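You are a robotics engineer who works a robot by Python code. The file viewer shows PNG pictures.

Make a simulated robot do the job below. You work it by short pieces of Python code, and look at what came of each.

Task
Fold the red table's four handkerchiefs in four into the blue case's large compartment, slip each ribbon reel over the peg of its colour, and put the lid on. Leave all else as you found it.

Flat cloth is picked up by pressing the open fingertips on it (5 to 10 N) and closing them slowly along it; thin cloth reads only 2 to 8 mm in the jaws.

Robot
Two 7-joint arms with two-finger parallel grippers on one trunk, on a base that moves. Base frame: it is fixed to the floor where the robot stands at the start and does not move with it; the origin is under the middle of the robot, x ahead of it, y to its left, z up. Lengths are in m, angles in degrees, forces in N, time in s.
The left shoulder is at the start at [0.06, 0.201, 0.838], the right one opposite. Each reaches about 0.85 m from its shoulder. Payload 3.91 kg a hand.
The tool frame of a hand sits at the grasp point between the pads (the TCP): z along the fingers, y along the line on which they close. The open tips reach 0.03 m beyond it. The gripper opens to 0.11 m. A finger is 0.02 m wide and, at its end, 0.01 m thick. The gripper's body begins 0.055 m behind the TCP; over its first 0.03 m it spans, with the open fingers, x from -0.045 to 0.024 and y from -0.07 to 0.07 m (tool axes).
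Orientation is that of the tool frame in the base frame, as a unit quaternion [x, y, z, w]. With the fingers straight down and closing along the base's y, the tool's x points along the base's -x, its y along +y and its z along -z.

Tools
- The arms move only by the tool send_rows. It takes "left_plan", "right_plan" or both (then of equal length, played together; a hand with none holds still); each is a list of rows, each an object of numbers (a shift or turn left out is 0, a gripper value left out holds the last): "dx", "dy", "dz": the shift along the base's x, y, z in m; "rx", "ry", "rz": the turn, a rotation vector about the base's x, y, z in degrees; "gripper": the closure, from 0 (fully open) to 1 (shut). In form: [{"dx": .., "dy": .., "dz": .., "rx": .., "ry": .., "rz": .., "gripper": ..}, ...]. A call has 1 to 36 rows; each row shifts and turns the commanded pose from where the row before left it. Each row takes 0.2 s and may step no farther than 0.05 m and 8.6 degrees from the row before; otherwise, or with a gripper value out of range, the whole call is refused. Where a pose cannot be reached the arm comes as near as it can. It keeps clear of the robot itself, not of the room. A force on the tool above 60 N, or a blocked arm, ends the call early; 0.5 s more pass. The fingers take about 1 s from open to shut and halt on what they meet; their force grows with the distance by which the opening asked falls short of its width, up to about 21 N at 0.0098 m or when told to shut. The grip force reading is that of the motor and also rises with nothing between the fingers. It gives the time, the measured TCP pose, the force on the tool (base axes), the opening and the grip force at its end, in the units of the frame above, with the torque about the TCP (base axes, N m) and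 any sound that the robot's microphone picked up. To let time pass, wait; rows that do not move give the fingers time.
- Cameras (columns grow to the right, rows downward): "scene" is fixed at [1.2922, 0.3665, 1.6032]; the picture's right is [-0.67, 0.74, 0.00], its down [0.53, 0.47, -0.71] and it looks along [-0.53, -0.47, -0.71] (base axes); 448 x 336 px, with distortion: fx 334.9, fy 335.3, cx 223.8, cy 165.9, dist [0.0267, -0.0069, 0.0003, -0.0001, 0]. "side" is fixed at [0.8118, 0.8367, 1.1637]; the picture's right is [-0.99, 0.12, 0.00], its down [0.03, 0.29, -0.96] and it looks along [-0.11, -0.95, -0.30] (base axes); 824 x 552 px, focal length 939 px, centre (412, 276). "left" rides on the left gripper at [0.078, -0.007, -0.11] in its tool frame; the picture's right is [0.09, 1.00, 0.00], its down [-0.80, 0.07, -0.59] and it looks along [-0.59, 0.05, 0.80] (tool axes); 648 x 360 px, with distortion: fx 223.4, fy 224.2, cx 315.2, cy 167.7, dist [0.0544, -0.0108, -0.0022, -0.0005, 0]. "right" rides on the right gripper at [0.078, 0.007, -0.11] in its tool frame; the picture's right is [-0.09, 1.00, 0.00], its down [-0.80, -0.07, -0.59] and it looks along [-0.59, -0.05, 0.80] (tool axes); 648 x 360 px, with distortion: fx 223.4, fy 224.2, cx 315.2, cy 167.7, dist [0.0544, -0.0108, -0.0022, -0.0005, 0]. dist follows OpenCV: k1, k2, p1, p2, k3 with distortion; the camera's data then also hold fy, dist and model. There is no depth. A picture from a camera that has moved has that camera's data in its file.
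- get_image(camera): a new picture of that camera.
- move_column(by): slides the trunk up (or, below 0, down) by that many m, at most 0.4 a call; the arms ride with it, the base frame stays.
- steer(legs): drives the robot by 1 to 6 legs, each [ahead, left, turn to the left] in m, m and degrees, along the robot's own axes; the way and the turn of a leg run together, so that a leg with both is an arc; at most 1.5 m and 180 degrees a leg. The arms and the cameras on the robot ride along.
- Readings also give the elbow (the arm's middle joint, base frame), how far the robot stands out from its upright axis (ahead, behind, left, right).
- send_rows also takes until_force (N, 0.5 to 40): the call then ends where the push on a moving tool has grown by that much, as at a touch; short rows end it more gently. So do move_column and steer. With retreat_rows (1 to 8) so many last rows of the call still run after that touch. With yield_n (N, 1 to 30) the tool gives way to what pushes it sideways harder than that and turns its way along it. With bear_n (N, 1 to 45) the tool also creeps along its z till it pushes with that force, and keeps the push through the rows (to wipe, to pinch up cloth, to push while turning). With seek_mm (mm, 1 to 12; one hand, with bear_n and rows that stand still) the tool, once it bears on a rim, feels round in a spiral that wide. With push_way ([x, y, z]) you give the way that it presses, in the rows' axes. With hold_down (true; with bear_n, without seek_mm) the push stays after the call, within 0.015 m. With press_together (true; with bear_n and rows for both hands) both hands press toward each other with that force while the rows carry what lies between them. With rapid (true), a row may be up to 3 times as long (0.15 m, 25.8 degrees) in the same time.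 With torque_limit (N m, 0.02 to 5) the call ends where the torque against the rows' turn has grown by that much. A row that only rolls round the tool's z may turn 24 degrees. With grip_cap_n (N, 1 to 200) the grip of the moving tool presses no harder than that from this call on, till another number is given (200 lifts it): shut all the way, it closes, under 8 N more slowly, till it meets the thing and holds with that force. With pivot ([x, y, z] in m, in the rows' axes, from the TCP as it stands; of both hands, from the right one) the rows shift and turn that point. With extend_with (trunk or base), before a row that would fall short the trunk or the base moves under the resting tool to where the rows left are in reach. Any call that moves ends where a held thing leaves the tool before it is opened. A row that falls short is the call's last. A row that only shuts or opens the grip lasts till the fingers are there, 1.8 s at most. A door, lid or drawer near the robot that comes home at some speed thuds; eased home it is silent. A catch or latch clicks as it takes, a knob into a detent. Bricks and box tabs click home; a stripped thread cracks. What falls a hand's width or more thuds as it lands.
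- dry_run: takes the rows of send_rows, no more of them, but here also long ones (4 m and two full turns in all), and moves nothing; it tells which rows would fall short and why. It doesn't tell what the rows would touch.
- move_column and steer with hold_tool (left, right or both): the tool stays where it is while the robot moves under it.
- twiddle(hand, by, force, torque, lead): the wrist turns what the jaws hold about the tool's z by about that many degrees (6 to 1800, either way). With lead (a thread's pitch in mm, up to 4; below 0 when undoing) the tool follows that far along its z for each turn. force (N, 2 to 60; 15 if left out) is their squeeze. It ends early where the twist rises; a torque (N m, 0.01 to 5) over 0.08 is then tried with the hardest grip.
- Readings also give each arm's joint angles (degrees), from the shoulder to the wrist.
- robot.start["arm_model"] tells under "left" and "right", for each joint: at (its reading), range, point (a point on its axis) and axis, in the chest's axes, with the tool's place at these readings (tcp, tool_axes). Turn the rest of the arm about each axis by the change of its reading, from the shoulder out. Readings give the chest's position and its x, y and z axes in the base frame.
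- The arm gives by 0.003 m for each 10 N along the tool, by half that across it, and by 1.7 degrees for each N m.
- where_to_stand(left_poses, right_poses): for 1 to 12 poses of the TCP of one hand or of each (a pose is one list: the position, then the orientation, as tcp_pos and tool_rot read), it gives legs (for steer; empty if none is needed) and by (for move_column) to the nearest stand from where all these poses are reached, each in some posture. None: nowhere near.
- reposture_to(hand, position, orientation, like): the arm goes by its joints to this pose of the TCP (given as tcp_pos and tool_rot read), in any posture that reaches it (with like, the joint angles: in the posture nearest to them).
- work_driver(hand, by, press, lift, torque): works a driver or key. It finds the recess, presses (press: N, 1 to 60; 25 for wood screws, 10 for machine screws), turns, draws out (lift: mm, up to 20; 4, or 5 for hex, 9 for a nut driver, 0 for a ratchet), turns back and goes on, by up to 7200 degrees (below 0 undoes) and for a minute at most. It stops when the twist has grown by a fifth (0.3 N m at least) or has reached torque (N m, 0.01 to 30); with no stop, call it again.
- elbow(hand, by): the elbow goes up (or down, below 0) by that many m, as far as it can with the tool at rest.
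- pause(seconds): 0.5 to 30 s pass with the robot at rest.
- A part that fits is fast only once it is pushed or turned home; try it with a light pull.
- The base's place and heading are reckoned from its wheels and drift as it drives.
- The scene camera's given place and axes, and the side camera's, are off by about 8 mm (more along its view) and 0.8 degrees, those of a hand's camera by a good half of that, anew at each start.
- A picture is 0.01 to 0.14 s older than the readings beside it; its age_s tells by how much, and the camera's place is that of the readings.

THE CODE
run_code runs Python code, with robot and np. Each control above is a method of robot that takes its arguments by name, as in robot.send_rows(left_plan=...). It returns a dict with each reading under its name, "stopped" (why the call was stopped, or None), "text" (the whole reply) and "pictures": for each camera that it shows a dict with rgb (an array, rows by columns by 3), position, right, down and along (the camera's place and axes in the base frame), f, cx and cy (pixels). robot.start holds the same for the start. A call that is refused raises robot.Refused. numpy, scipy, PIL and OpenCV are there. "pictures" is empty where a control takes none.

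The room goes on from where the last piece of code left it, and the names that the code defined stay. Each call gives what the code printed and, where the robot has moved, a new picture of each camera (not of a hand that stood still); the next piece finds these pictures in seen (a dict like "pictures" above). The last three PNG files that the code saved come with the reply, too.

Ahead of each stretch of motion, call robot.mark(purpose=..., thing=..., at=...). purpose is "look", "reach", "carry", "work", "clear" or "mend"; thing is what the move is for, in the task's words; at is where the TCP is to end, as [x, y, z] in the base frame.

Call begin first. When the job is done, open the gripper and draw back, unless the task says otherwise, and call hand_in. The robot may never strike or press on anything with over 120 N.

Request:
begin()

```text
The code runs in /workdir/runs/start0.
time_s: 0.0
left_tcp_pos: [0.534, 0.1456, 0.9671]
left_tool_rot: [-0.001, 1.0, 0.0, 0.0]
left_contact_force: [0.0, 0.0, 0.0]
left_moment: [0.0, 0.0, 0.0]
left_gripper_width: 0.1101
left_grasp_force: 0.1
left_joint angles: [-23.0, 34.1, -7.1, 53.2, -15.3, 98.4, 15.4]
left_elbow: [0.234, 0.228, 1.127]
right_tcp_pos: [0.3481, -0.2789, 0.9954]
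right_tool_rot: [0.001, 1.0, 0.0, 0.0]
right_contact_force: [0.0, 0.0, 0.0]
right_moment: [0.0, 0.0, 0.0]
right_gripper_width: 0.1101
right_grasp_force: 0.0
right_joint angles: [-3.6, -3.4, 6.3, 87.9, -19.7, 98.4, 7.6]
right_elbow: [0.04, -0.318, 1.155]
trunk travel left (down, up): [-0.282, 0.308]
robot x, y, heading: [-0.0011, 0.0, -0.0]
stands out: [0.58, 0.29, 0.3, 0.38]
chest position: [0.0013, -0.0003, 0.8382]
chest axes: [[1.0, 0.0, -0.0016], [0.0, 1.0, 0.0004], [0.0016, -0.0004, 1.0]]
at 0 s; pictures: scene, right, left, side
```

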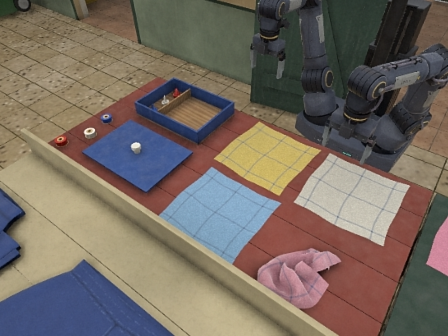

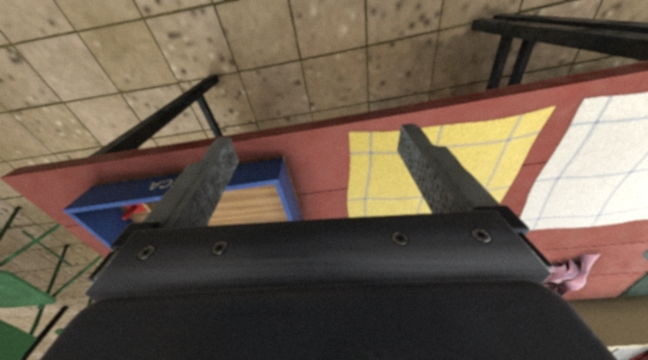

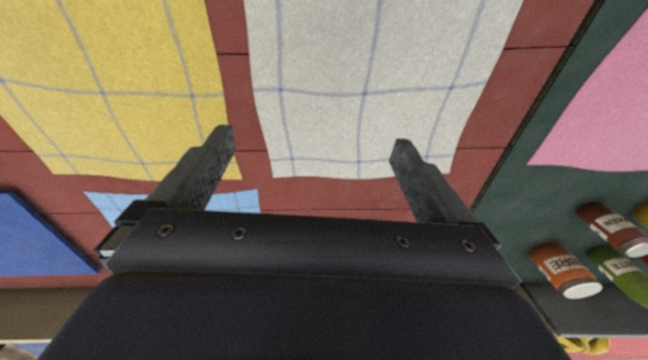

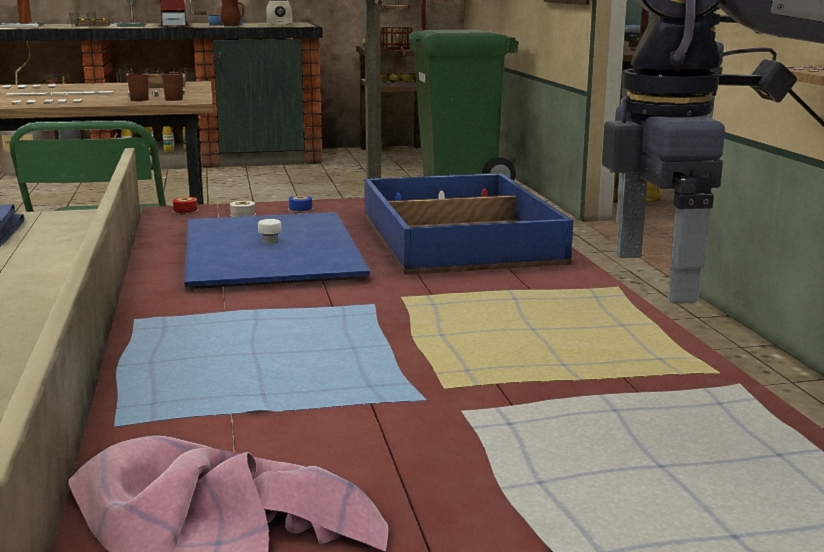

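```python
import json, cv2
from PIL import Image
s=robot.start
print(s.keys())
for k,v in s['pictures'].items():
    print(k,{a:(b if a!='rgb' else b.shape) for a,b in v.items()})
print(s['arm_model'])
print(s['text'])
print([m for m in dir(robot) if not m.startswith('_')])
def up(img,name,f=2,box=None):
    a=img if box is None else img[box[1]:box[3],box[0]:box[2]]
    Image.fromarray(cv2.resize(a,None,fx=f,fy=f,interpolation=cv2.INTER_CUBIC)).save(name)
up(s['pictures']['scene']['rgb'],'scene.png',3)
up(s['pictures']['side']['rgb'],'side.png',2)
```

```text
dict_keys(['stopped', 'text', 'time_s', 'left_tcp_pos', 'left_tool_rot', 'left_contact_force', 'left_moment', 'left_gripper_width', 'left_grasp_force', 'left_joint angles', 'left_elbow', 'right_tcp_pos', 'right_tool_rot', 'right_contact_force', 'right_moment', 'right_gripper_width', 'right_grasp_force', 'right_joint angles', 'right_elbow', 'trunk travel left (down, up)', 'robot x, y, heading', 'stands out', 'chest position', 'chest axes', 'pictures', 'arm_model'])
scene {'position': array([1.2922, 0.3665, 1.6032]), 'right': array([-0.6698,  0.7426,  0.    ]), 'down': array([ 0.5251,  0.4736, -0.7071]), 'along': array([-0.525 , -0.4736, -0.7071]), 'f': 334.9, 'cx': 223.8, 'cy': 165.9, 'fy': 335.3, 'dist': array([ 0.0267, -0.0069,  0.0003, -0.0001,  0.    ]), 'model': 'radial', 'age_s': 0.014, 'rgb': (336, 448, 3)}
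right {'position': array([ 0.2702, -0.2722,  1.105 ]), 'right': array([ 9.080e-02,  9.958e-01, -6.000e-04]), 'down': array([ 0.8013, -0.0727,  0.5938]), 'along': array([ 0.5913, -0.0543, -0.8047]), 'f': 223.4, 'cx': 315.2, 'cy': 167.7, 'fy': 224.2, 'dist': array([ 0.0544, -0.0108, -0.0022, -0.0005,  0.    ]), 'model': 'radial', 'age_s': 0.03, 'rgb': (360, 648, 3)}
left {'position': array([0.4569, 0.1386, 1.0767]), 'right': array([-8.85e-02,  9.96e-01,  3.00e-04]), 'down': array([0.8016, 0.071 , 0.5937]), 'along': array([ 0.5914,  0.0527, -0.8047]), 'f': 223.4, 'cx': 315.2, 'cy': 167.7, 'fy': 224.2, 'dist': array([ 0.0544, -0.0108, -0.0022, -0.0005,  0.    ]), 'model': 'radial', 'age_s': 0.024, 'rgb': (360, 648, 3)}
side {'position': array([0.8118, 0.8367, 1.1637]), 'right': array([-0.9932,  0.1163,  0.    ]), 'down': array([ 0.0344,  0.294 , -0.9552]), 'along': array([-0.1111, -0.9487, -0.296 ]), 'f': 938.7, 'cx': 412.0, 'cy': 276.0, 'age_s': 0.042, 'rgb': (552, 824, 3)}
{'left': {'at': [-23.01, 34.12, -7.13, 53.24, -15.34, 98.42, 15.41], 'range': [[-129.0, 129.0], [-84.0, 118.0], [-147.0, 147.0], [2.0, 152.0], [-164.0, 164.0], [-115.0, 115.0], [-172.0, 172.0]], 'point': [[0.0589, 0.1465, -0.1509], [0.0587, 0.2017, 0.0002], [0.1109, 0.2097, 0.0868], [0.2327, 0.2282, 0.2888], [0.3279, 0.202, 0.3038], [0.5301, 0.1465, 0.3356], [0.5304, 0.1464, 0.2656]], 'axis': [[-0.0015, 0.3433, 0.9393], [0.3914, 0.8645, -0.3153], [-0.5149, -0.0783, -0.8537], [0.2937, 0.9195, -0.2614], [-0.9534, 0.2618, -0.1501], [0.2648, 0.9643, 0.0001], [-0.0036, 0.0009, 1.0]], 'slides': [False, False, False, False, False, False, False], 'tcp': [0.5309, 0.1463, 0.1306], 'tool_axes': [[-1.0, -0.0009, -0.0036], [-0.0009, 1.0, -0.0009], [0.0036, -0.0009, -1.0]]}, 'right': {'at': [-3.57, -3.38, 6.3, 87.87,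 -19.67, 98.42, 7.55], 'range': [[-129.0, 129.0], [-84.0, 118.0], [-147.0, 147.0], [2.0, 152.0], [-164.0, 164.0], [-115.0, 115.0], [-172.0, 172.0]], 'point': [[0.0589, -0.146, -0.1508], [0.0587, -0.2011, 0.0004], [0.0525, -0.2361, 0.0954], [0.0383, -0.3178, 0.3169], [0.1362, -0.305, 0.3319], [0.3441, -0.2779, 0.3637], [0.3444, -0.278, 0.2937]], 'axis': [[0.0015, 0.3425, -0.9395], [-0.0629, 0.9377, 0.3418], [-0.0603, -0.3454, 0.9365], [-0.1718, 0.9278, 0.3311], [0.9804, 0.128, 0.15], [-0.1292, 0.9916, -0.0017], [0.0037, -0.0013, -1.0]], 'slides': [False, False, False, False, False, False, False], 'tcp': [0.3449, -0.2781, 0.1587], 'tool_axes': [[-1.0, 0.0022, -0.0037], [0.0022, 1.0, -0.0013], [0.0037, -0.0013, -1.0]]}}
time_s: 0.0
left_tcp_pos: [0.534, 0.1456, 0.9671]
left_tool_rot: [-0.001, 1.0, 0.0, 0.0]
left_contact_force: [0.0, 0.0, 0.0]
left_moment: [0.0, 0.0, 0.0]
left_gripper_width: 0.1101
left_grasp_force: 0.1
left_joint angles: [-23.0, 34.1, -7.1, 53.2, -15.3, 98.4, 15.4]
left_elbow: [0.234, 0.228, 1.127]
right_tcp_pos: [0.3481, -0.2789, 0.9954]
right_tool_rot: [0.001, 1.0, 0.0, 0.0]
right_contact_force: [0.0, 0.0, 0.0]
right_moment: [0.0, 0.0, 0.0]
right_gripper_width: 0.1101
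right_grasp_force: 0.0
right_joint angles: [-3.6, -3.4, 6.3, 87.9, -19.7, 98.4, 7.6]
right_elbow: [0.04, -0.318, 1.155]
trunk travel left (down, up): [-0.282, 0.308]
robot x, y, heading: [-0.0011, 0.0, -0.0]
stands out: [0.58, 0.29, 0.3, 0.38]
chest position: [0.0013, -0.0003, 0.8382]
chest axes: [[1.0, 0.0, -0.0016], [0.0, 1.0, 0.0004], [0.0016, -0.0004, 1.0]]
['Refused', 'start']
at 0 s; pictures: scene.png, side.png
```

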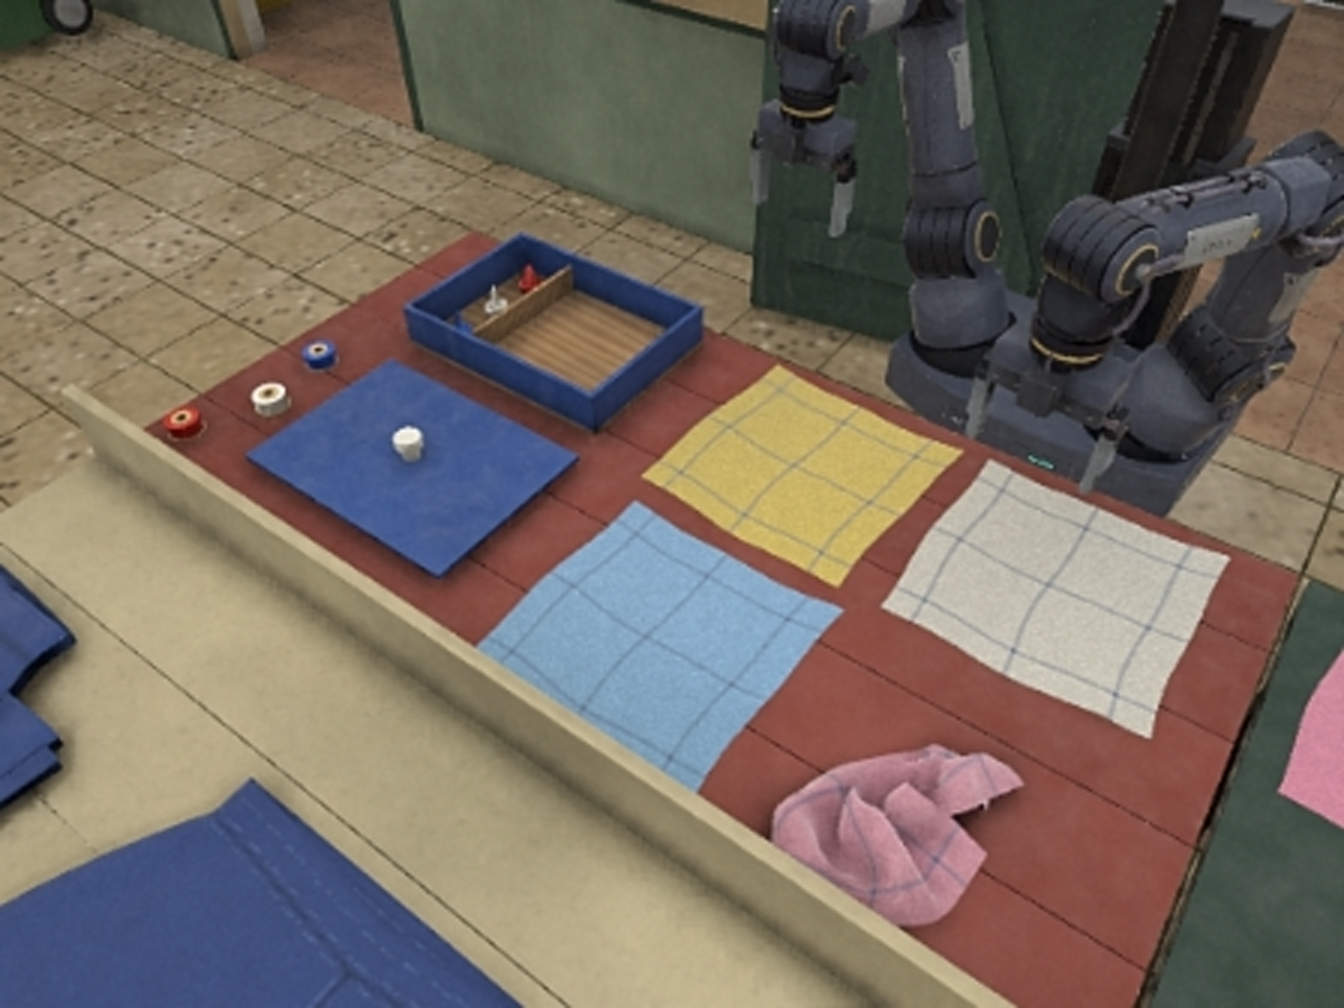

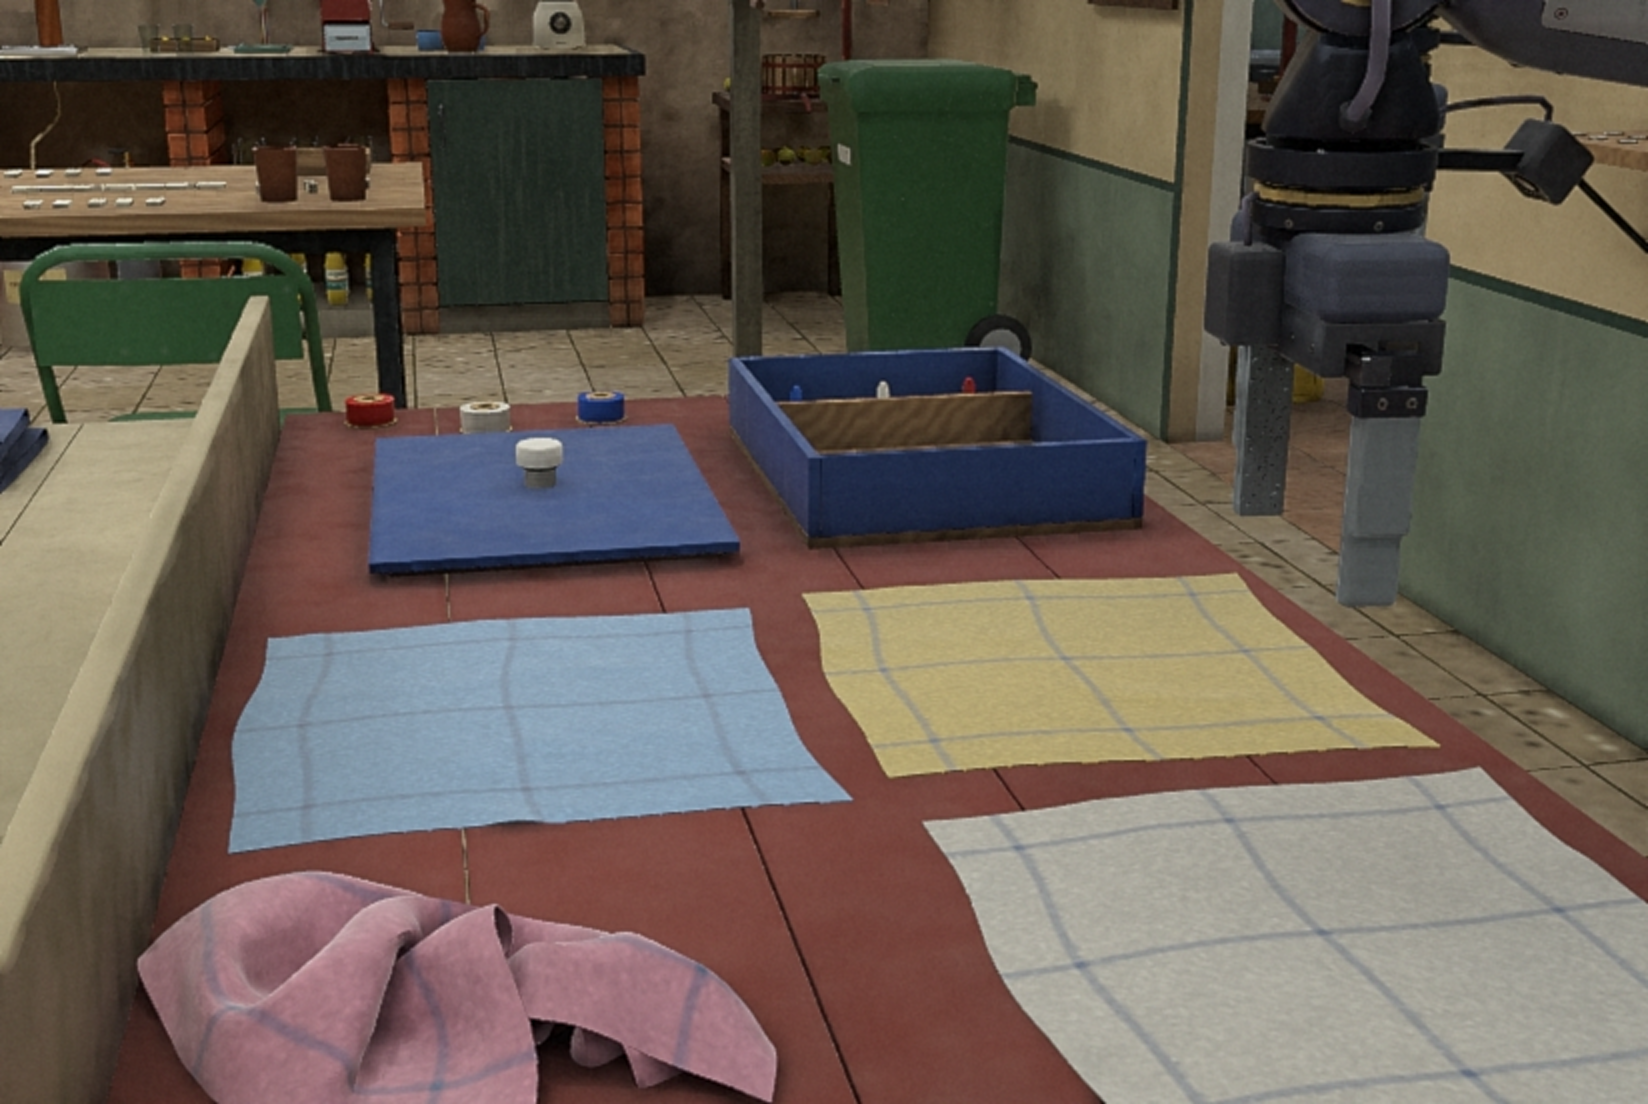

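```python
from scipy.spatial.transform import Rotation as Rot
from scipy.optimize import least_squares
np.set_printoptions(precision=4,suppress=True,linewidth=160)
def Kof(c): return np.array([[c['f'],0,c['cx']],[0,c.get('fy',c['f']),c['cy']],[0,0,1.]])
def Dof(c): return np.array(c.get('dist',np.zeros(5)),float)
def Rof(c):
    M=np.array([c['right'],c['down'],c['along']],float)
    u,_,vt=np.linalg.svd(M); return u@vt
def ray(c,uv):
    p=cv2.undistortPoints(np.array(uv,float).reshape(-1,1,2),Kof(c),Dof(c)).reshape(-1,2)
    d=np.c_[p,np.ones(len(p))]@Rof(c)
    return d/np.linalg.norm(d,axis=1,keepdims=True)
def onz(c,uv,z):
    d=ray(c,uv); o=np.array(c['position'])
    return o+d*((z-o[2])/d[:,2])[:,None]
def proj(c,P):
    P=np.array(P,float).reshape(-1,3)
    Q=(P-c['position'])@Rof(c).T
    return cv2.projectPoints(Q,np.zeros(3),np.zeros(3),Kof(c),Dof(c))[0].reshape(-1,2)
def tri(obs):
    A=np.zeros((3,3));b=np.zeros(3)
    for c,uv in obs:
        d=ray(c,uv)[0];M=np.eye(3)-np.outer(d,d);A+=M;b+=M@c['position']
    X=np.linalg.solve(A,b)
    return X,[float(np.round(np.linalg.norm(proj(c,X)[0]-uv),1)) for c,uv in obs]
P0=s['pictures']
sc,sd,cl,cr=P0['scene'],P0['side'],P0['left'],P0['right']
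def u3(p): return (np.array(p)+.5)/3-.5
def u2(p): return (np.array(p)+.5)/2-.5
pts={'Y1':((779,365),(1239,573)),'Y2':((963,451),(1440,746)),'Y3':((839,587),(889,777)),'Y4':((642,475),(803,594)),
'B1':((637,501),(750,608)),'B2':((844,608),(853,799)),'W1':((988,460),(1480,768)),'W4':((882,606),(923,822)),
'Yc':((795,465),(1063,657)),'Bc':((646,638),(511,706)),'Wc':((1049,582),(1320,931)),
'c1':((521,235),(1002,348)),'c2':((704,308),(1146,438)),'c3':((596,400),(809,458)),'c4':((405,307),(729,358)),
'l1':((393,359),(672,424)),'l2':((579,457),(740,543)),'l3':((440,574),(370,564)),'l4':((247,456),(376,437)),
'knob':((408,435),(539,443)),'rr':((183,417),(370,398)),'rw':((270,392),(485,406)),'rb':((319,349),(601,396)),
'pw':((493,285),(883,381)),'pr':((529,264),(968,377))}
for k,(a,b) in pts.items():
    print(k,*tri([(sc,u3(a)),(sd,u2(b))]))
up(cl['rgb'],'l.png',2);up(cr['rgb'],'r.png',2)
```

```text
Y1 [ 0.4306 -0.2259  0.8097] [0.0, 0.0]
Y2 [0.4152 0.0335 0.8054] [0.6, 2.2]
Y3 [0.6876 0.0492 0.8105] [0.9, 3.0]
Y4 [ 0.7006 -0.2144  0.8113] [0.4, 1.1]
B1 [ 0.7345 -0.1899  0.8118] [0.2, 0.6]
B2 [0.7066 0.0687 0.8097] [1.1, 3.6]
W1 [0.4092 0.0631 0.8059] [0.4, 1.6]
W4 [0.6791 0.0956 0.8096] [1.1, 3.9]
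Yc [ 0.5713 -0.0949  0.8108] [0.6, 2.0]
Bc [ 0.8654 -0.0536  0.8115] [0.3, 0.8]
Wc [0.5386 0.2043 0.8077] [1.7, 6.5]
c1 [ 0.498  -0.6329  0.8701] [0.9, 2.3]
c2 [ 0.4654 -0.3242  0.8711] [0.4, 1.1]
c3 [ 0.6895 -0.2942  0.8726] [0.1, 0.4]
c4 [ 0.7197 -0.605   0.8736] [0.6, 1.5]
l1 [ 0.7655 -0.5841  0.8276] [0.5, 1.1]
l2 [ 0.7341 -0.2809  0.8229] [0.1, 0.2]
l3 [ 0.9555 -0.2553  0.8267] [0.5, 1.4]
l4 [ 0.9874 -0.5566  0.8299] [0.7, 1.5]
knob [ 0.8606 -0.4217  0.856 ] [0.1, 0.2]
rr [ 1.0032 -0.6636  0.8365] [0.6, 1.4]
rw [ 0.9102 -0.63    0.8355] [0.4, 0.9]
rb [ 0.8197 -0.6627  0.8338] [0.5, 1.1]
pw [ 0.6011 -0.577   0.8596] [0.2, 0.5]
pr [ 0.5342 -0.5796  0.8601] [0.3, 0.9]
at 0 s; pictures: l.png, r.png
```

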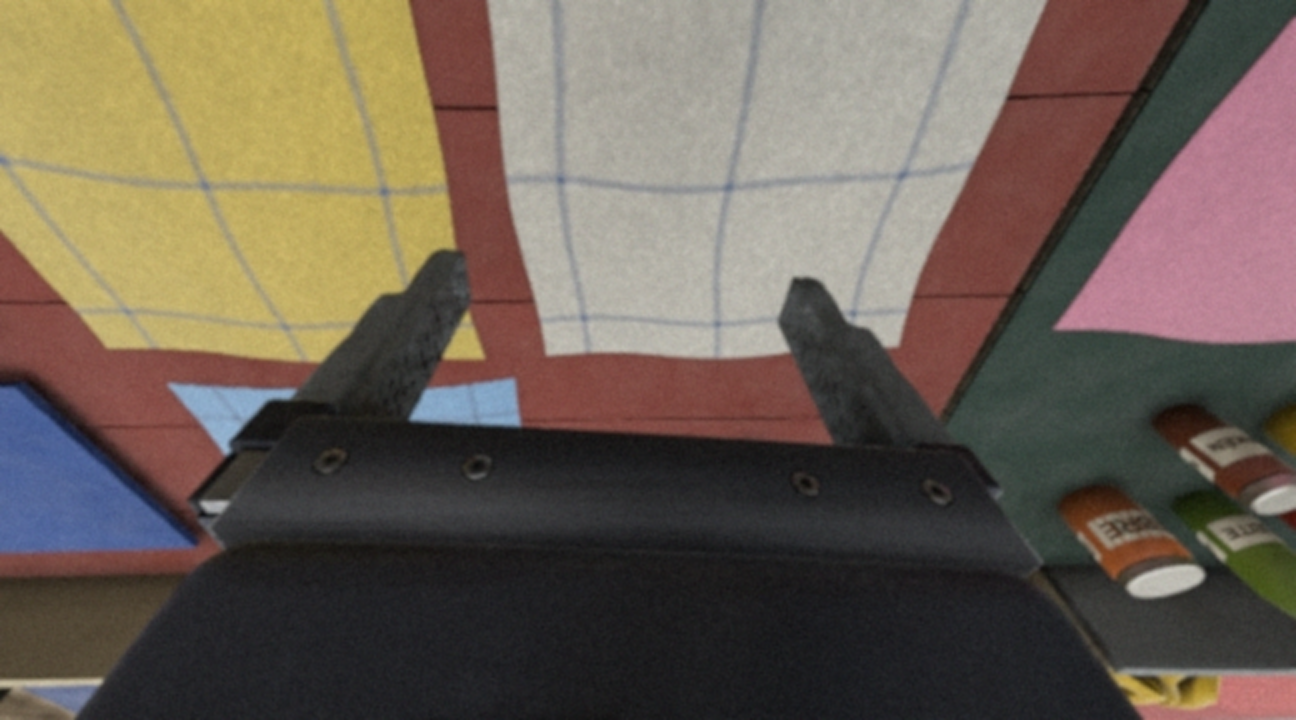

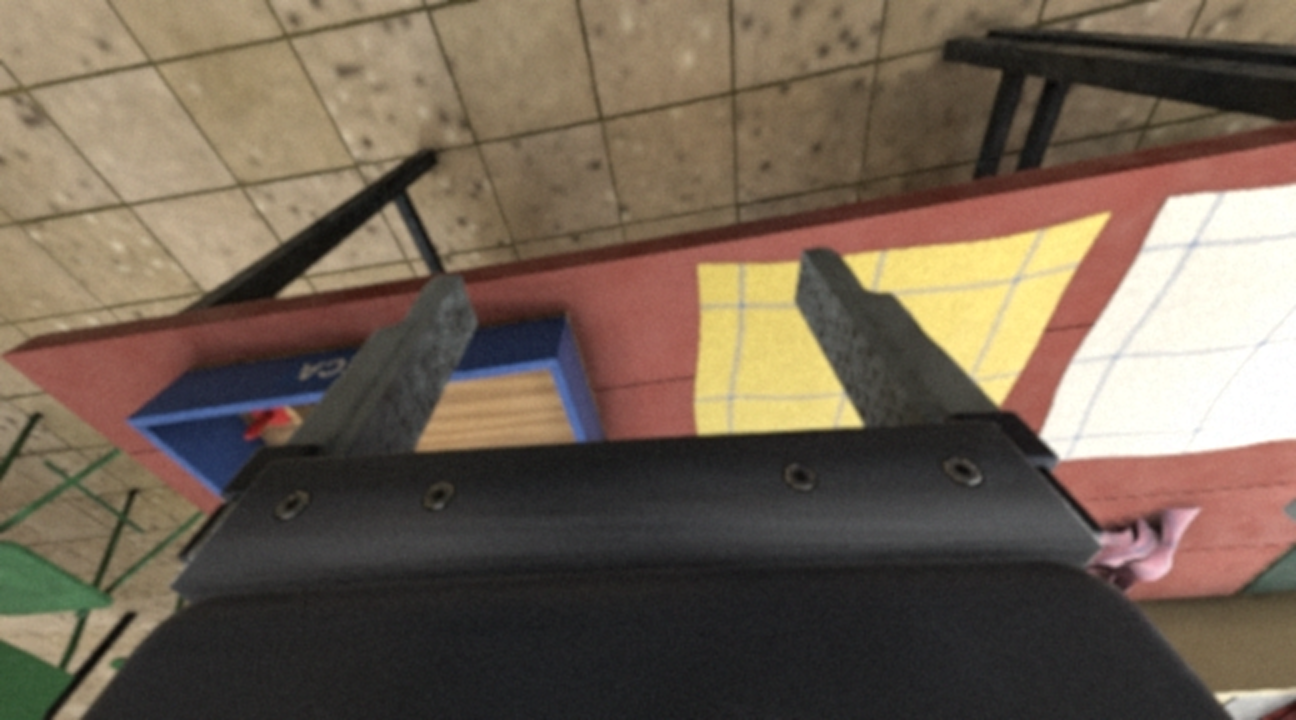

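```python
def avg(cam,n=4):
    ps=[robot.get_image(camera=cam)['pictures'][cam] for i in range(n)]
    p=dict(ps[-1]); p['rgb']=np.mean([q['rgb'].astype(float) for q in ps],0).round().astype(np.uint8); return p
A0={k:avg(k,6) for k in ['scene','side','left','right']}
up(A0['scene']['rgb'],'a.png',6,(140,110,420,320))
up(A0['scene']['rgb'],'b.png',7,(40,65,250,200))
up(A0['side']['rgb'],'c.png',4,(160,160,590,300))
```

```text
at 0 s; pictures: a.png, b.png, c.png
```

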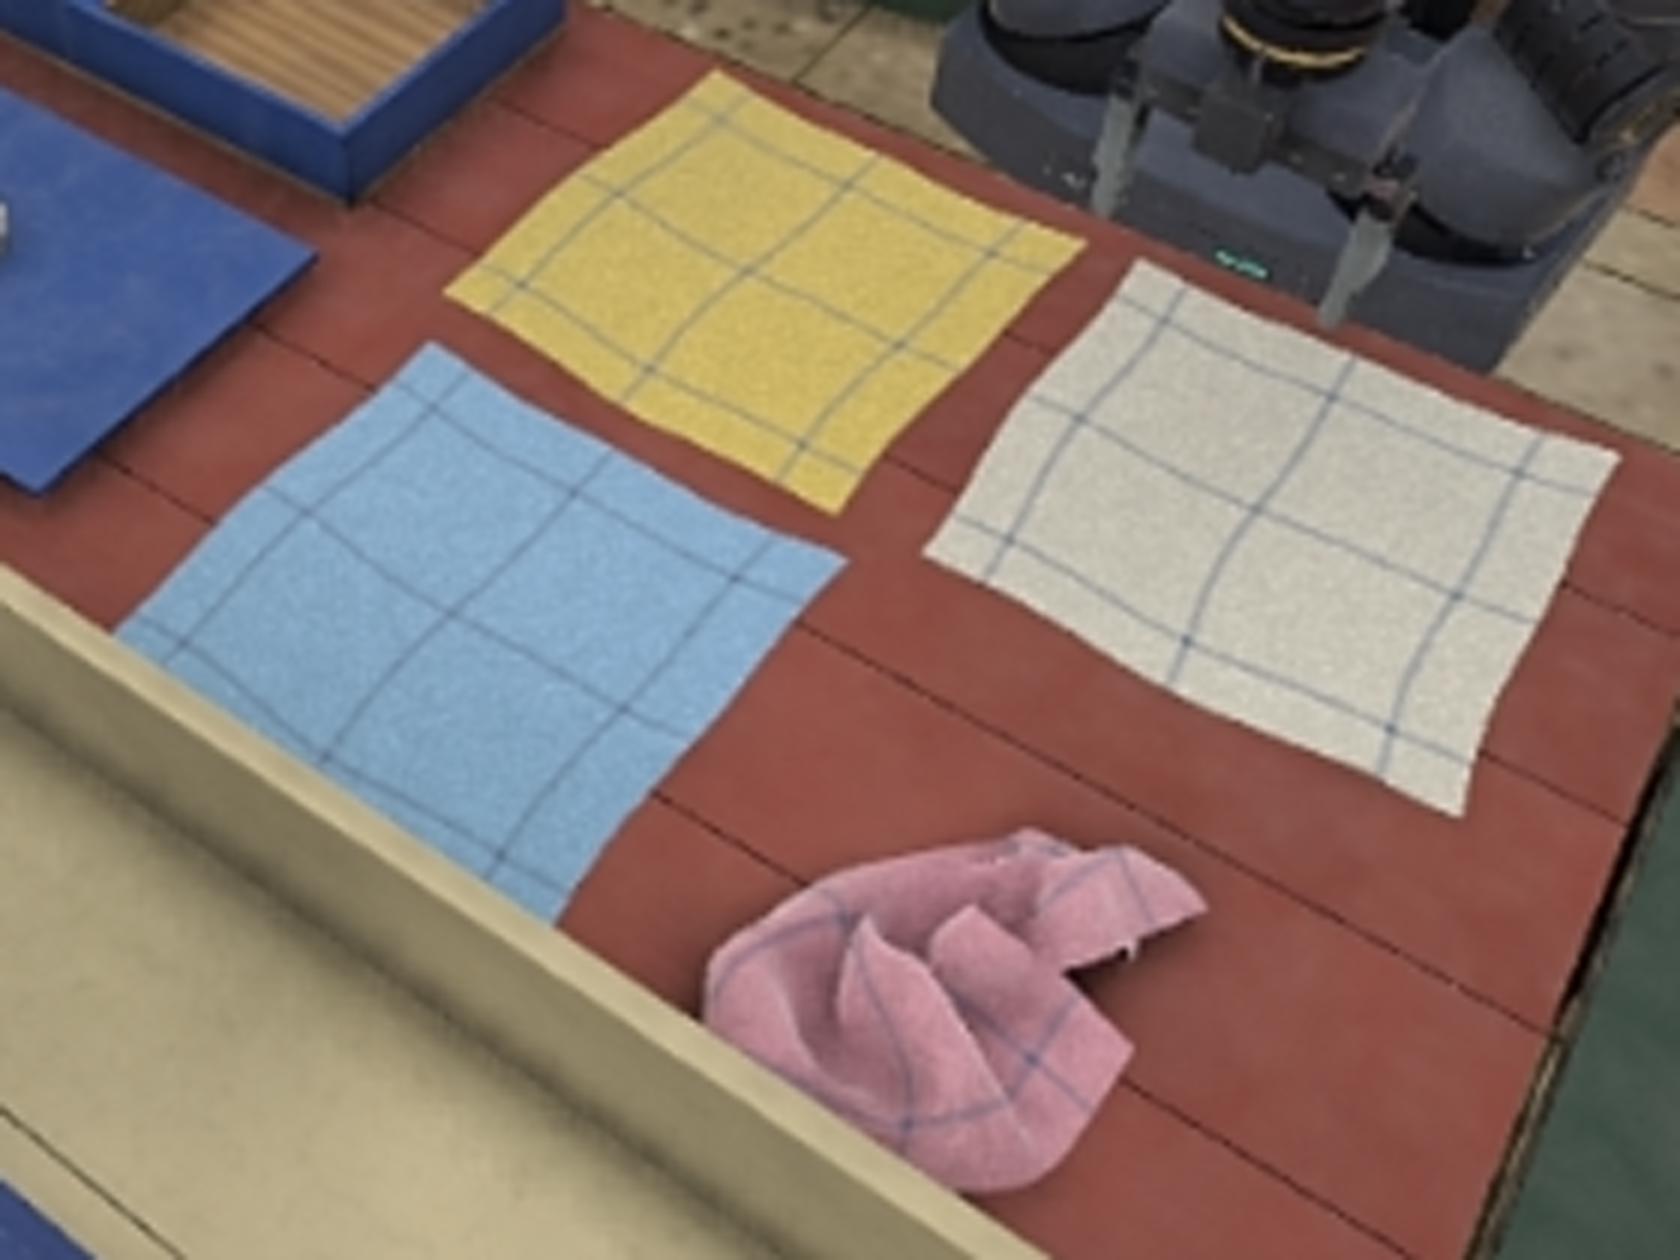

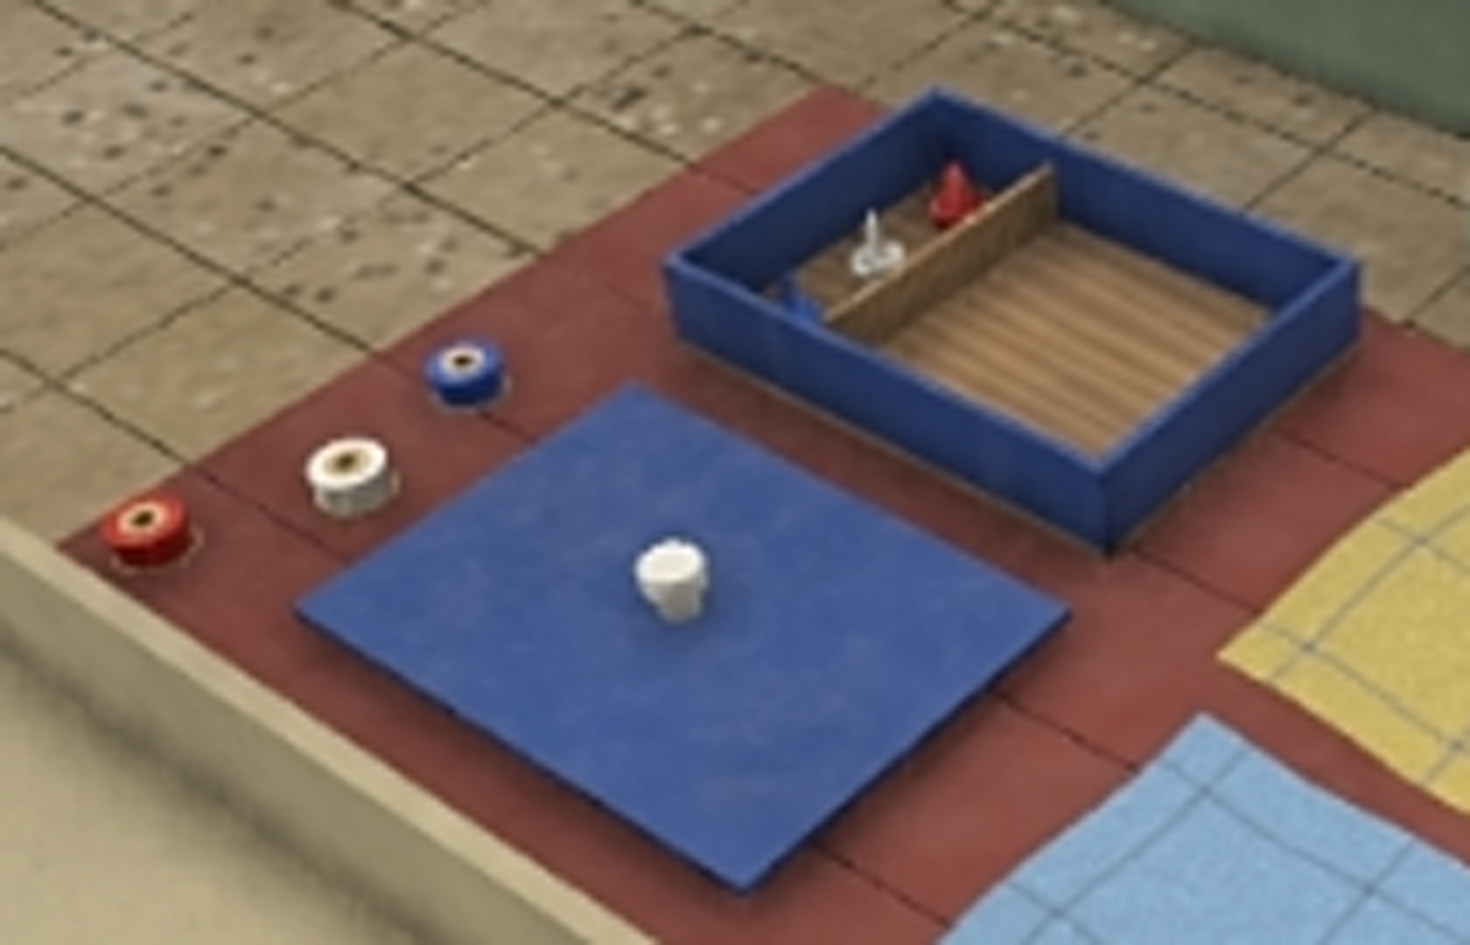

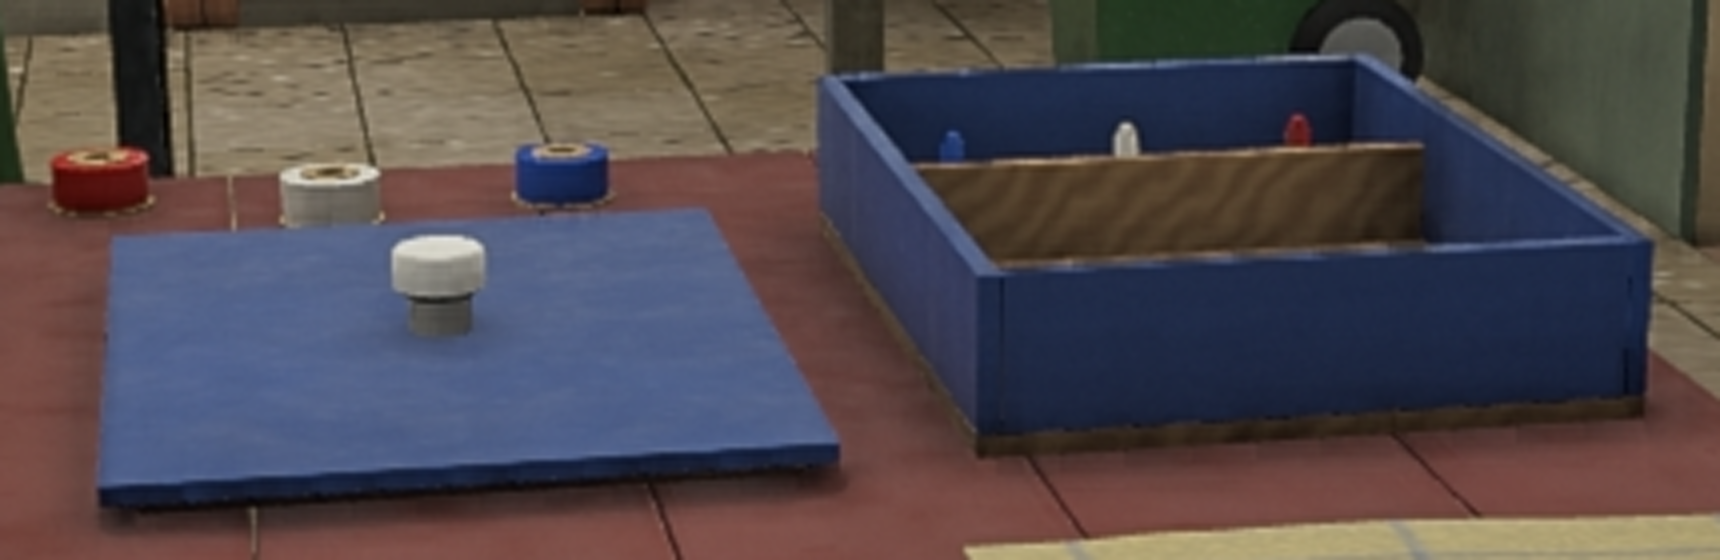

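```python
def ua(p): return (np.array(p)+.5)/6-.5+(140,110)
def ub(p): return (np.array(p)+.5)/7-.5+(40,65)
def uc(p): return (np.array(p)+.5)/4-.5+(160,160)
# name: (plane id, {cam:uv})
OB={
'Y1':('T',dict(scene=ua((716,67)),side=u2((1239,573)),right=u2((697,264)))),
'Y2':('T',dict(scene=ua((1090,242)),side=u2((1441,746)),right=u2((1111,212)))),
'Y3':('T',dict(scene=ua((837,517)),side=u2((889,777)),left=u2((485,359)))),
'Y4':('T',dict(scene=ua((442,292)),side=u2((803,594)),left=u2((106,346)))),
'B1':('T',dict(scene=ua((431,340)),side=u2((750,608)),left=u2((167,382)))),
'B2':('T',dict(scene=ua((850,559)),side=u2((853,799)),left=u2((516,378)))),
'W1':('T',dict(scene=ua((1139,257)),side=u2((1480,768)),right=u2((1167,197)))),
'W4':('T',dict(scene=ua((921,552)),side=u2((923,822)),left=u2((547,354)))),
'W3':('T',dict(scene=ua((1463,818)),left=u2((900,346)))),
'Yc':('T',dict(scene=ua((749,270)),side=u2((1063,657)),left=u2((206,185)))),
'Wc':('T',dict(scene=ua((1256,509)),side=u2((1320,931)),left=u2((730,187)))),
'Bc':('T',dict(scene=ua((453,614)),side=u2((511,706)))),
'Ya':('T',dict(scene=ua((900,345)),side=u2((1127,730)),left=u2((385,191)))),
'Yb':('T',dict(scene=ua((650,370)),side=u2((882,670)),left=u2((287,327)))),
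'Yd':('T',dict(scene=ua((522,285)),left=u2((129,313)))),
'Ye':('T',dict(scene=ua((720,120)),right=u2((741,305)))),
'Yf':('T',dict(scene=ua((992,253)),side=u2((1320,717)),right=u2((1016,281)))),
'Yg':('T',dict(scene=ua((618,194)),right=u2((734,397)),left=u2((3,160)))),
'Wa':('T',dict(scene=ua((1080,418)),side=u2((1229,817)),left=u2((560,180)))),
'Wb':('T',dict(scene=ua((1458,596)),side=u2((1468,1073)),left=u2((903,174)))),
'Wd':('T',dict(scene=ua((1009,541)),side=u2((1019,849)),left=u2((585,318)))),
'We':('T',dict(scene=ua((1186,641)),side=u2((1080,964)),left=u2((717,324)))),
'Wf':('T',dict(scene=ua((1391,731)),left=u2((853,316)))),
'Wg':('T',dict(scene=ua((1163,319)),side=u2((1440,804)),right=u2((1194,244)))),
'c1':('C',dict(scene=ub((936,86)),side=uc((1366,55)),right=u2((128,421)))),
'c2':('C',dict(scene=ub((1361,262)),side=uc((1652,240)),right=u2((556,357)))),
'c3':('C',dict(scene=ub((1104,476)),side=uc((977,276)))),
'c4':('C',dict(scene=ub((662,263)),side=uc((819,76)))),
'l1':('L',dict(scene=ub((634,378)),side=uc((708,209)))),
'l2':('L',dict(scene=ub((1072,610)),side=uc((839,444)))),
'l3':('L',dict(scene=ub((743,887)),side=uc((99,488)))),
'l4':('L',dict(scene=ub((294,608)),side=uc((112,237)))),
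}
def toolR(q): return Rot.from_quat(q).as_matrix()
def tp(h,loc,r=s): return np.array(r[h+'_tcp_pos'])+toolR(r[h+'_tool_rot'])@np.array(loc)
KN=[('side',tp('left',(0,0.065,0.03)),u2((1367,604)),2.0),('side',tp('left',(0,-0.055,0.03)),u2((1260,515)),2.0),
('scene',tp('left',(0,0.06,0.03)),ua((1330,319)),1.0),('scene',tp('left',(0,-0.06,0.03)),ua((1101,212)),1.0),
('scene',tp('right',(0,0.06,0.03)),u3((837,232)),1.0),('scene',tp('right',(0,-0.06,0.03)),u3((759,202)),1.0),
]
cams=['scene','side','left','right']
def adj(c,d):
    c=dict(c);R=Rof(c); c['position']=np.array(c['position'])+R.T@d[:3]
    R2=Rot.from_rotvec(d[3:]).as_matrix()@R
    c['right'],c['down'],c['along']=R2; return c
names=list(OB)
def unpack(x):
    C={k:adj(P0[k],x[6*i:6*i+6]) for i,k in enumerate(cams)}
    Z=dict(T=x[24],C=x[25],L=x[26])
    X={n:np.r_[x[27+2*i:29+2*i],Z[OB[n][0]]] for i,n in enumerate(names)}
    return C,Z,X
def res(x,show=False):
    C,Z,X=unpack(x);r=[]
    for n in names:
        for k,uv in OB[n][1].items():
            e=proj(C[k],X[n])[0]-uv; r+=list(e/(0.35 if k=='scene' else 0.6))
            if show and np.linalg.norm(e)>1: print(n,k,e)
    for k,Pp,uv,sg in KN:
        e=proj(C[k],Pp)[0]-uv; r+=list(e/sg)
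        if show: print('kn',k,e)
    for i,k in enumerate(cams):
        f=1 if i<2 else .55
        r+=list(x[6*i:6*i+3]/(np.array([.005,.005,.009])*f))+list(x[6*i+3:6*i+6]/np.radians(.5*f))
    return np.array(r)
x0=np.r_[np.zeros(24),.81,.87,.825,np.concatenate([onz(sc,OB[n][1]['scene'],.81)[0,:2] for n in names])]
sol=least_squares(res,x0,loss='soft_l1',f_scale=2)
C,Z,X=unpack(sol.x);res(sol.x,True)
DEL={k:sol.x[6*i:6*i+6] for i,k in enumerate(cams)}
for k in cams: print(k,DEL[k][:3]*1000,np.degrees(DEL[k][3:]))
print(Z)
for n in names: print(n,X[n])
def fix(k,p): return adj(p,DEL[k])
def ortho(c,z,xr,yr,ppm=1200,grid=0.05):
    # top view: up=+x, left=+y
    H=int((xr[1]-xr[0])*ppm);W=int((yr[1]-yr[0])*ppm)
    xs=xr[1]-(np.arange(H)+.5)/ppm; ys=yr[1]-(np.arange(W)+.5)/ppm
    G=np.stack(np.meshgrid(xs,ys,indexing='ij'),-1)
    Pw=np.c_[G.reshape(-1,2),np.full(H*W,z)]
    Q=(Pw-c['position'])@Rof(c).T
    zz=np.maximum(Q[:,2],1e-3);a=Q[:,0]/zz;b=Q[:,1]/zz;r2=a*a+b*b;k1,k2,p1,p2,k3=Dof(c)
    f=1+k1*r2+k2*r2*r2
    u=(a*f+2*p1*a*b+p2*(r2+2*a*a))*c['f']+c['cx'];v=(b*f+p1*(r2+2*b*b)+2*p2*a*b)*c.get('fy',c['f'])+c['cy']
    bad=(Q[:,2]<.01)|(r2>4);u[bad]=-99
    im=cv2.remap(c['rgb'],u.reshape(H,W).astype(np.float32),v.reshape(H,W).astype(np.float32),cv2.INTER_CUBIC)
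    if grid:
        ov=im.copy()
        for x in np.arange(np.ceil(xr[0]/grid)*grid,xr[1],grid):
            r=int((xr[1]-x)*ppm);cv2.line(ov,(0,r),(W,r),(255,255,255),1);cv2.putText(im,'%.2f'%x,(2,r-2),0,.42,(0,255,0),1);cv2.putText(ov,'%.2f'%x,(2,r-2),0,.42,(0,255,0),1)
        for y in np.arange(np.ceil(yr[0]/grid)*grid,yr[1],grid):
            q=int((yr[1]-y)*ppm);cv2.line(ov,(q,0),(q,H),(255,255,255),1);cv2.putText(im,'%.2f'%y,(q+2,12),0,.42,(0,255,0),1);cv2.putText(ov,'%.2f'%y,(q+2,12),0,.42,(0,255,0),1)
        im=cv2.addWeighted(im,.75,ov,.25,0)
    return im
def save(a,n): Image.fromarray(a).save(n)
save(ortho(fix('scene',A0['scene']),Z['T'],(.33,1.1),(-.8,.55)),'a.png')
save(ortho(fix('side',A0['side']),Z['T'],(.33,1.1),(-.8,.55)),'b.png')
```

```text
kn side [0.9804 1.9936]
kn side [-0.1554  0.8397]
kn scene [ 0.3353 -0.3067]
kn scene [ 0.9226 -0.7278]
kn scene [-0.5593  0.376 ]
kn scene [-0.0648 -0.2166]
scene [  1.3085   3.4651 -15.5473] [-0.0511  0.3406 -0.5701]
side [ 2.5512 -0.2981 -1.1649] [0.2788 0.0339 0.2133]
left [ 0.6389 -2.608  -0.1344] [-0.0324 -0.0325 -0.1552]
right [ 1.5085 -3.7585  3.0467] [-0.2294 -0.045   0.219 ]
{'T': np.float64(0.8018016868256038), 'C': np.float64(0.8620857240609504), 'L': np.float64(0.8139978157684619)}
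Y1 [ 0.4249 -0.2358  0.8018]
Y2 [0.414  0.0357 0.8018]
Y3 [0.6867 0.0453 0.8018]
Y4 [ 0.6985 -0.2253  0.8018]
B1 [ 0.7323 -0.2017  0.8018]
B2 [0.7061 0.0674 0.8018]
W1 [0.4072 0.0642 0.8018]
W4 [0.6784 0.093  0.8018]
W3 [0.6469 0.362  0.8018]
Yc [ 0.5681 -0.1015  0.8018]
Wc [0.5394 0.2069 0.8018]
Bc [ 0.8651 -0.0619  0.8018]
Ya [0.5605 0.0002 0.8018]
Yb [ 0.6695 -0.0933  0.8018]
Yd [ 0.6658 -0.1933  0.8018]
Ye [ 0.4648 -0.2014  0.8018]
Yf [ 0.4605 -0.0035  0.8018]
Yg [ 0.5646 -0.2031  0.8018]
Wa [0.543  0.1045 0.8018]
Wb [0.5248 0.3074 0.8018]
Wd [0.6418 0.1225 0.8018]
We [0.6393 0.2207 0.8018]
Wf [0.6237 0.3172 0.8018]
Wg [0.4433 0.1008 0.8018]
c1 [ 0.4882 -0.6579  0.8621]
c2 [ 0.4574 -0.3389  0.8621]
c3 [ 0.6859 -0.3128  0.8621]
c4 [ 0.7152 -0.6328  0.8621]
l1 [ 0.7604 -0.6158  0.814 ]
l2 [ 0.7318 -0.2936  0.814 ]
l3 [ 0.9584 -0.2726  0.814 ]
l4 [ 0.9895 -0.5902  0.814 ]
at 0 s; pictures: a.png, b.png
```

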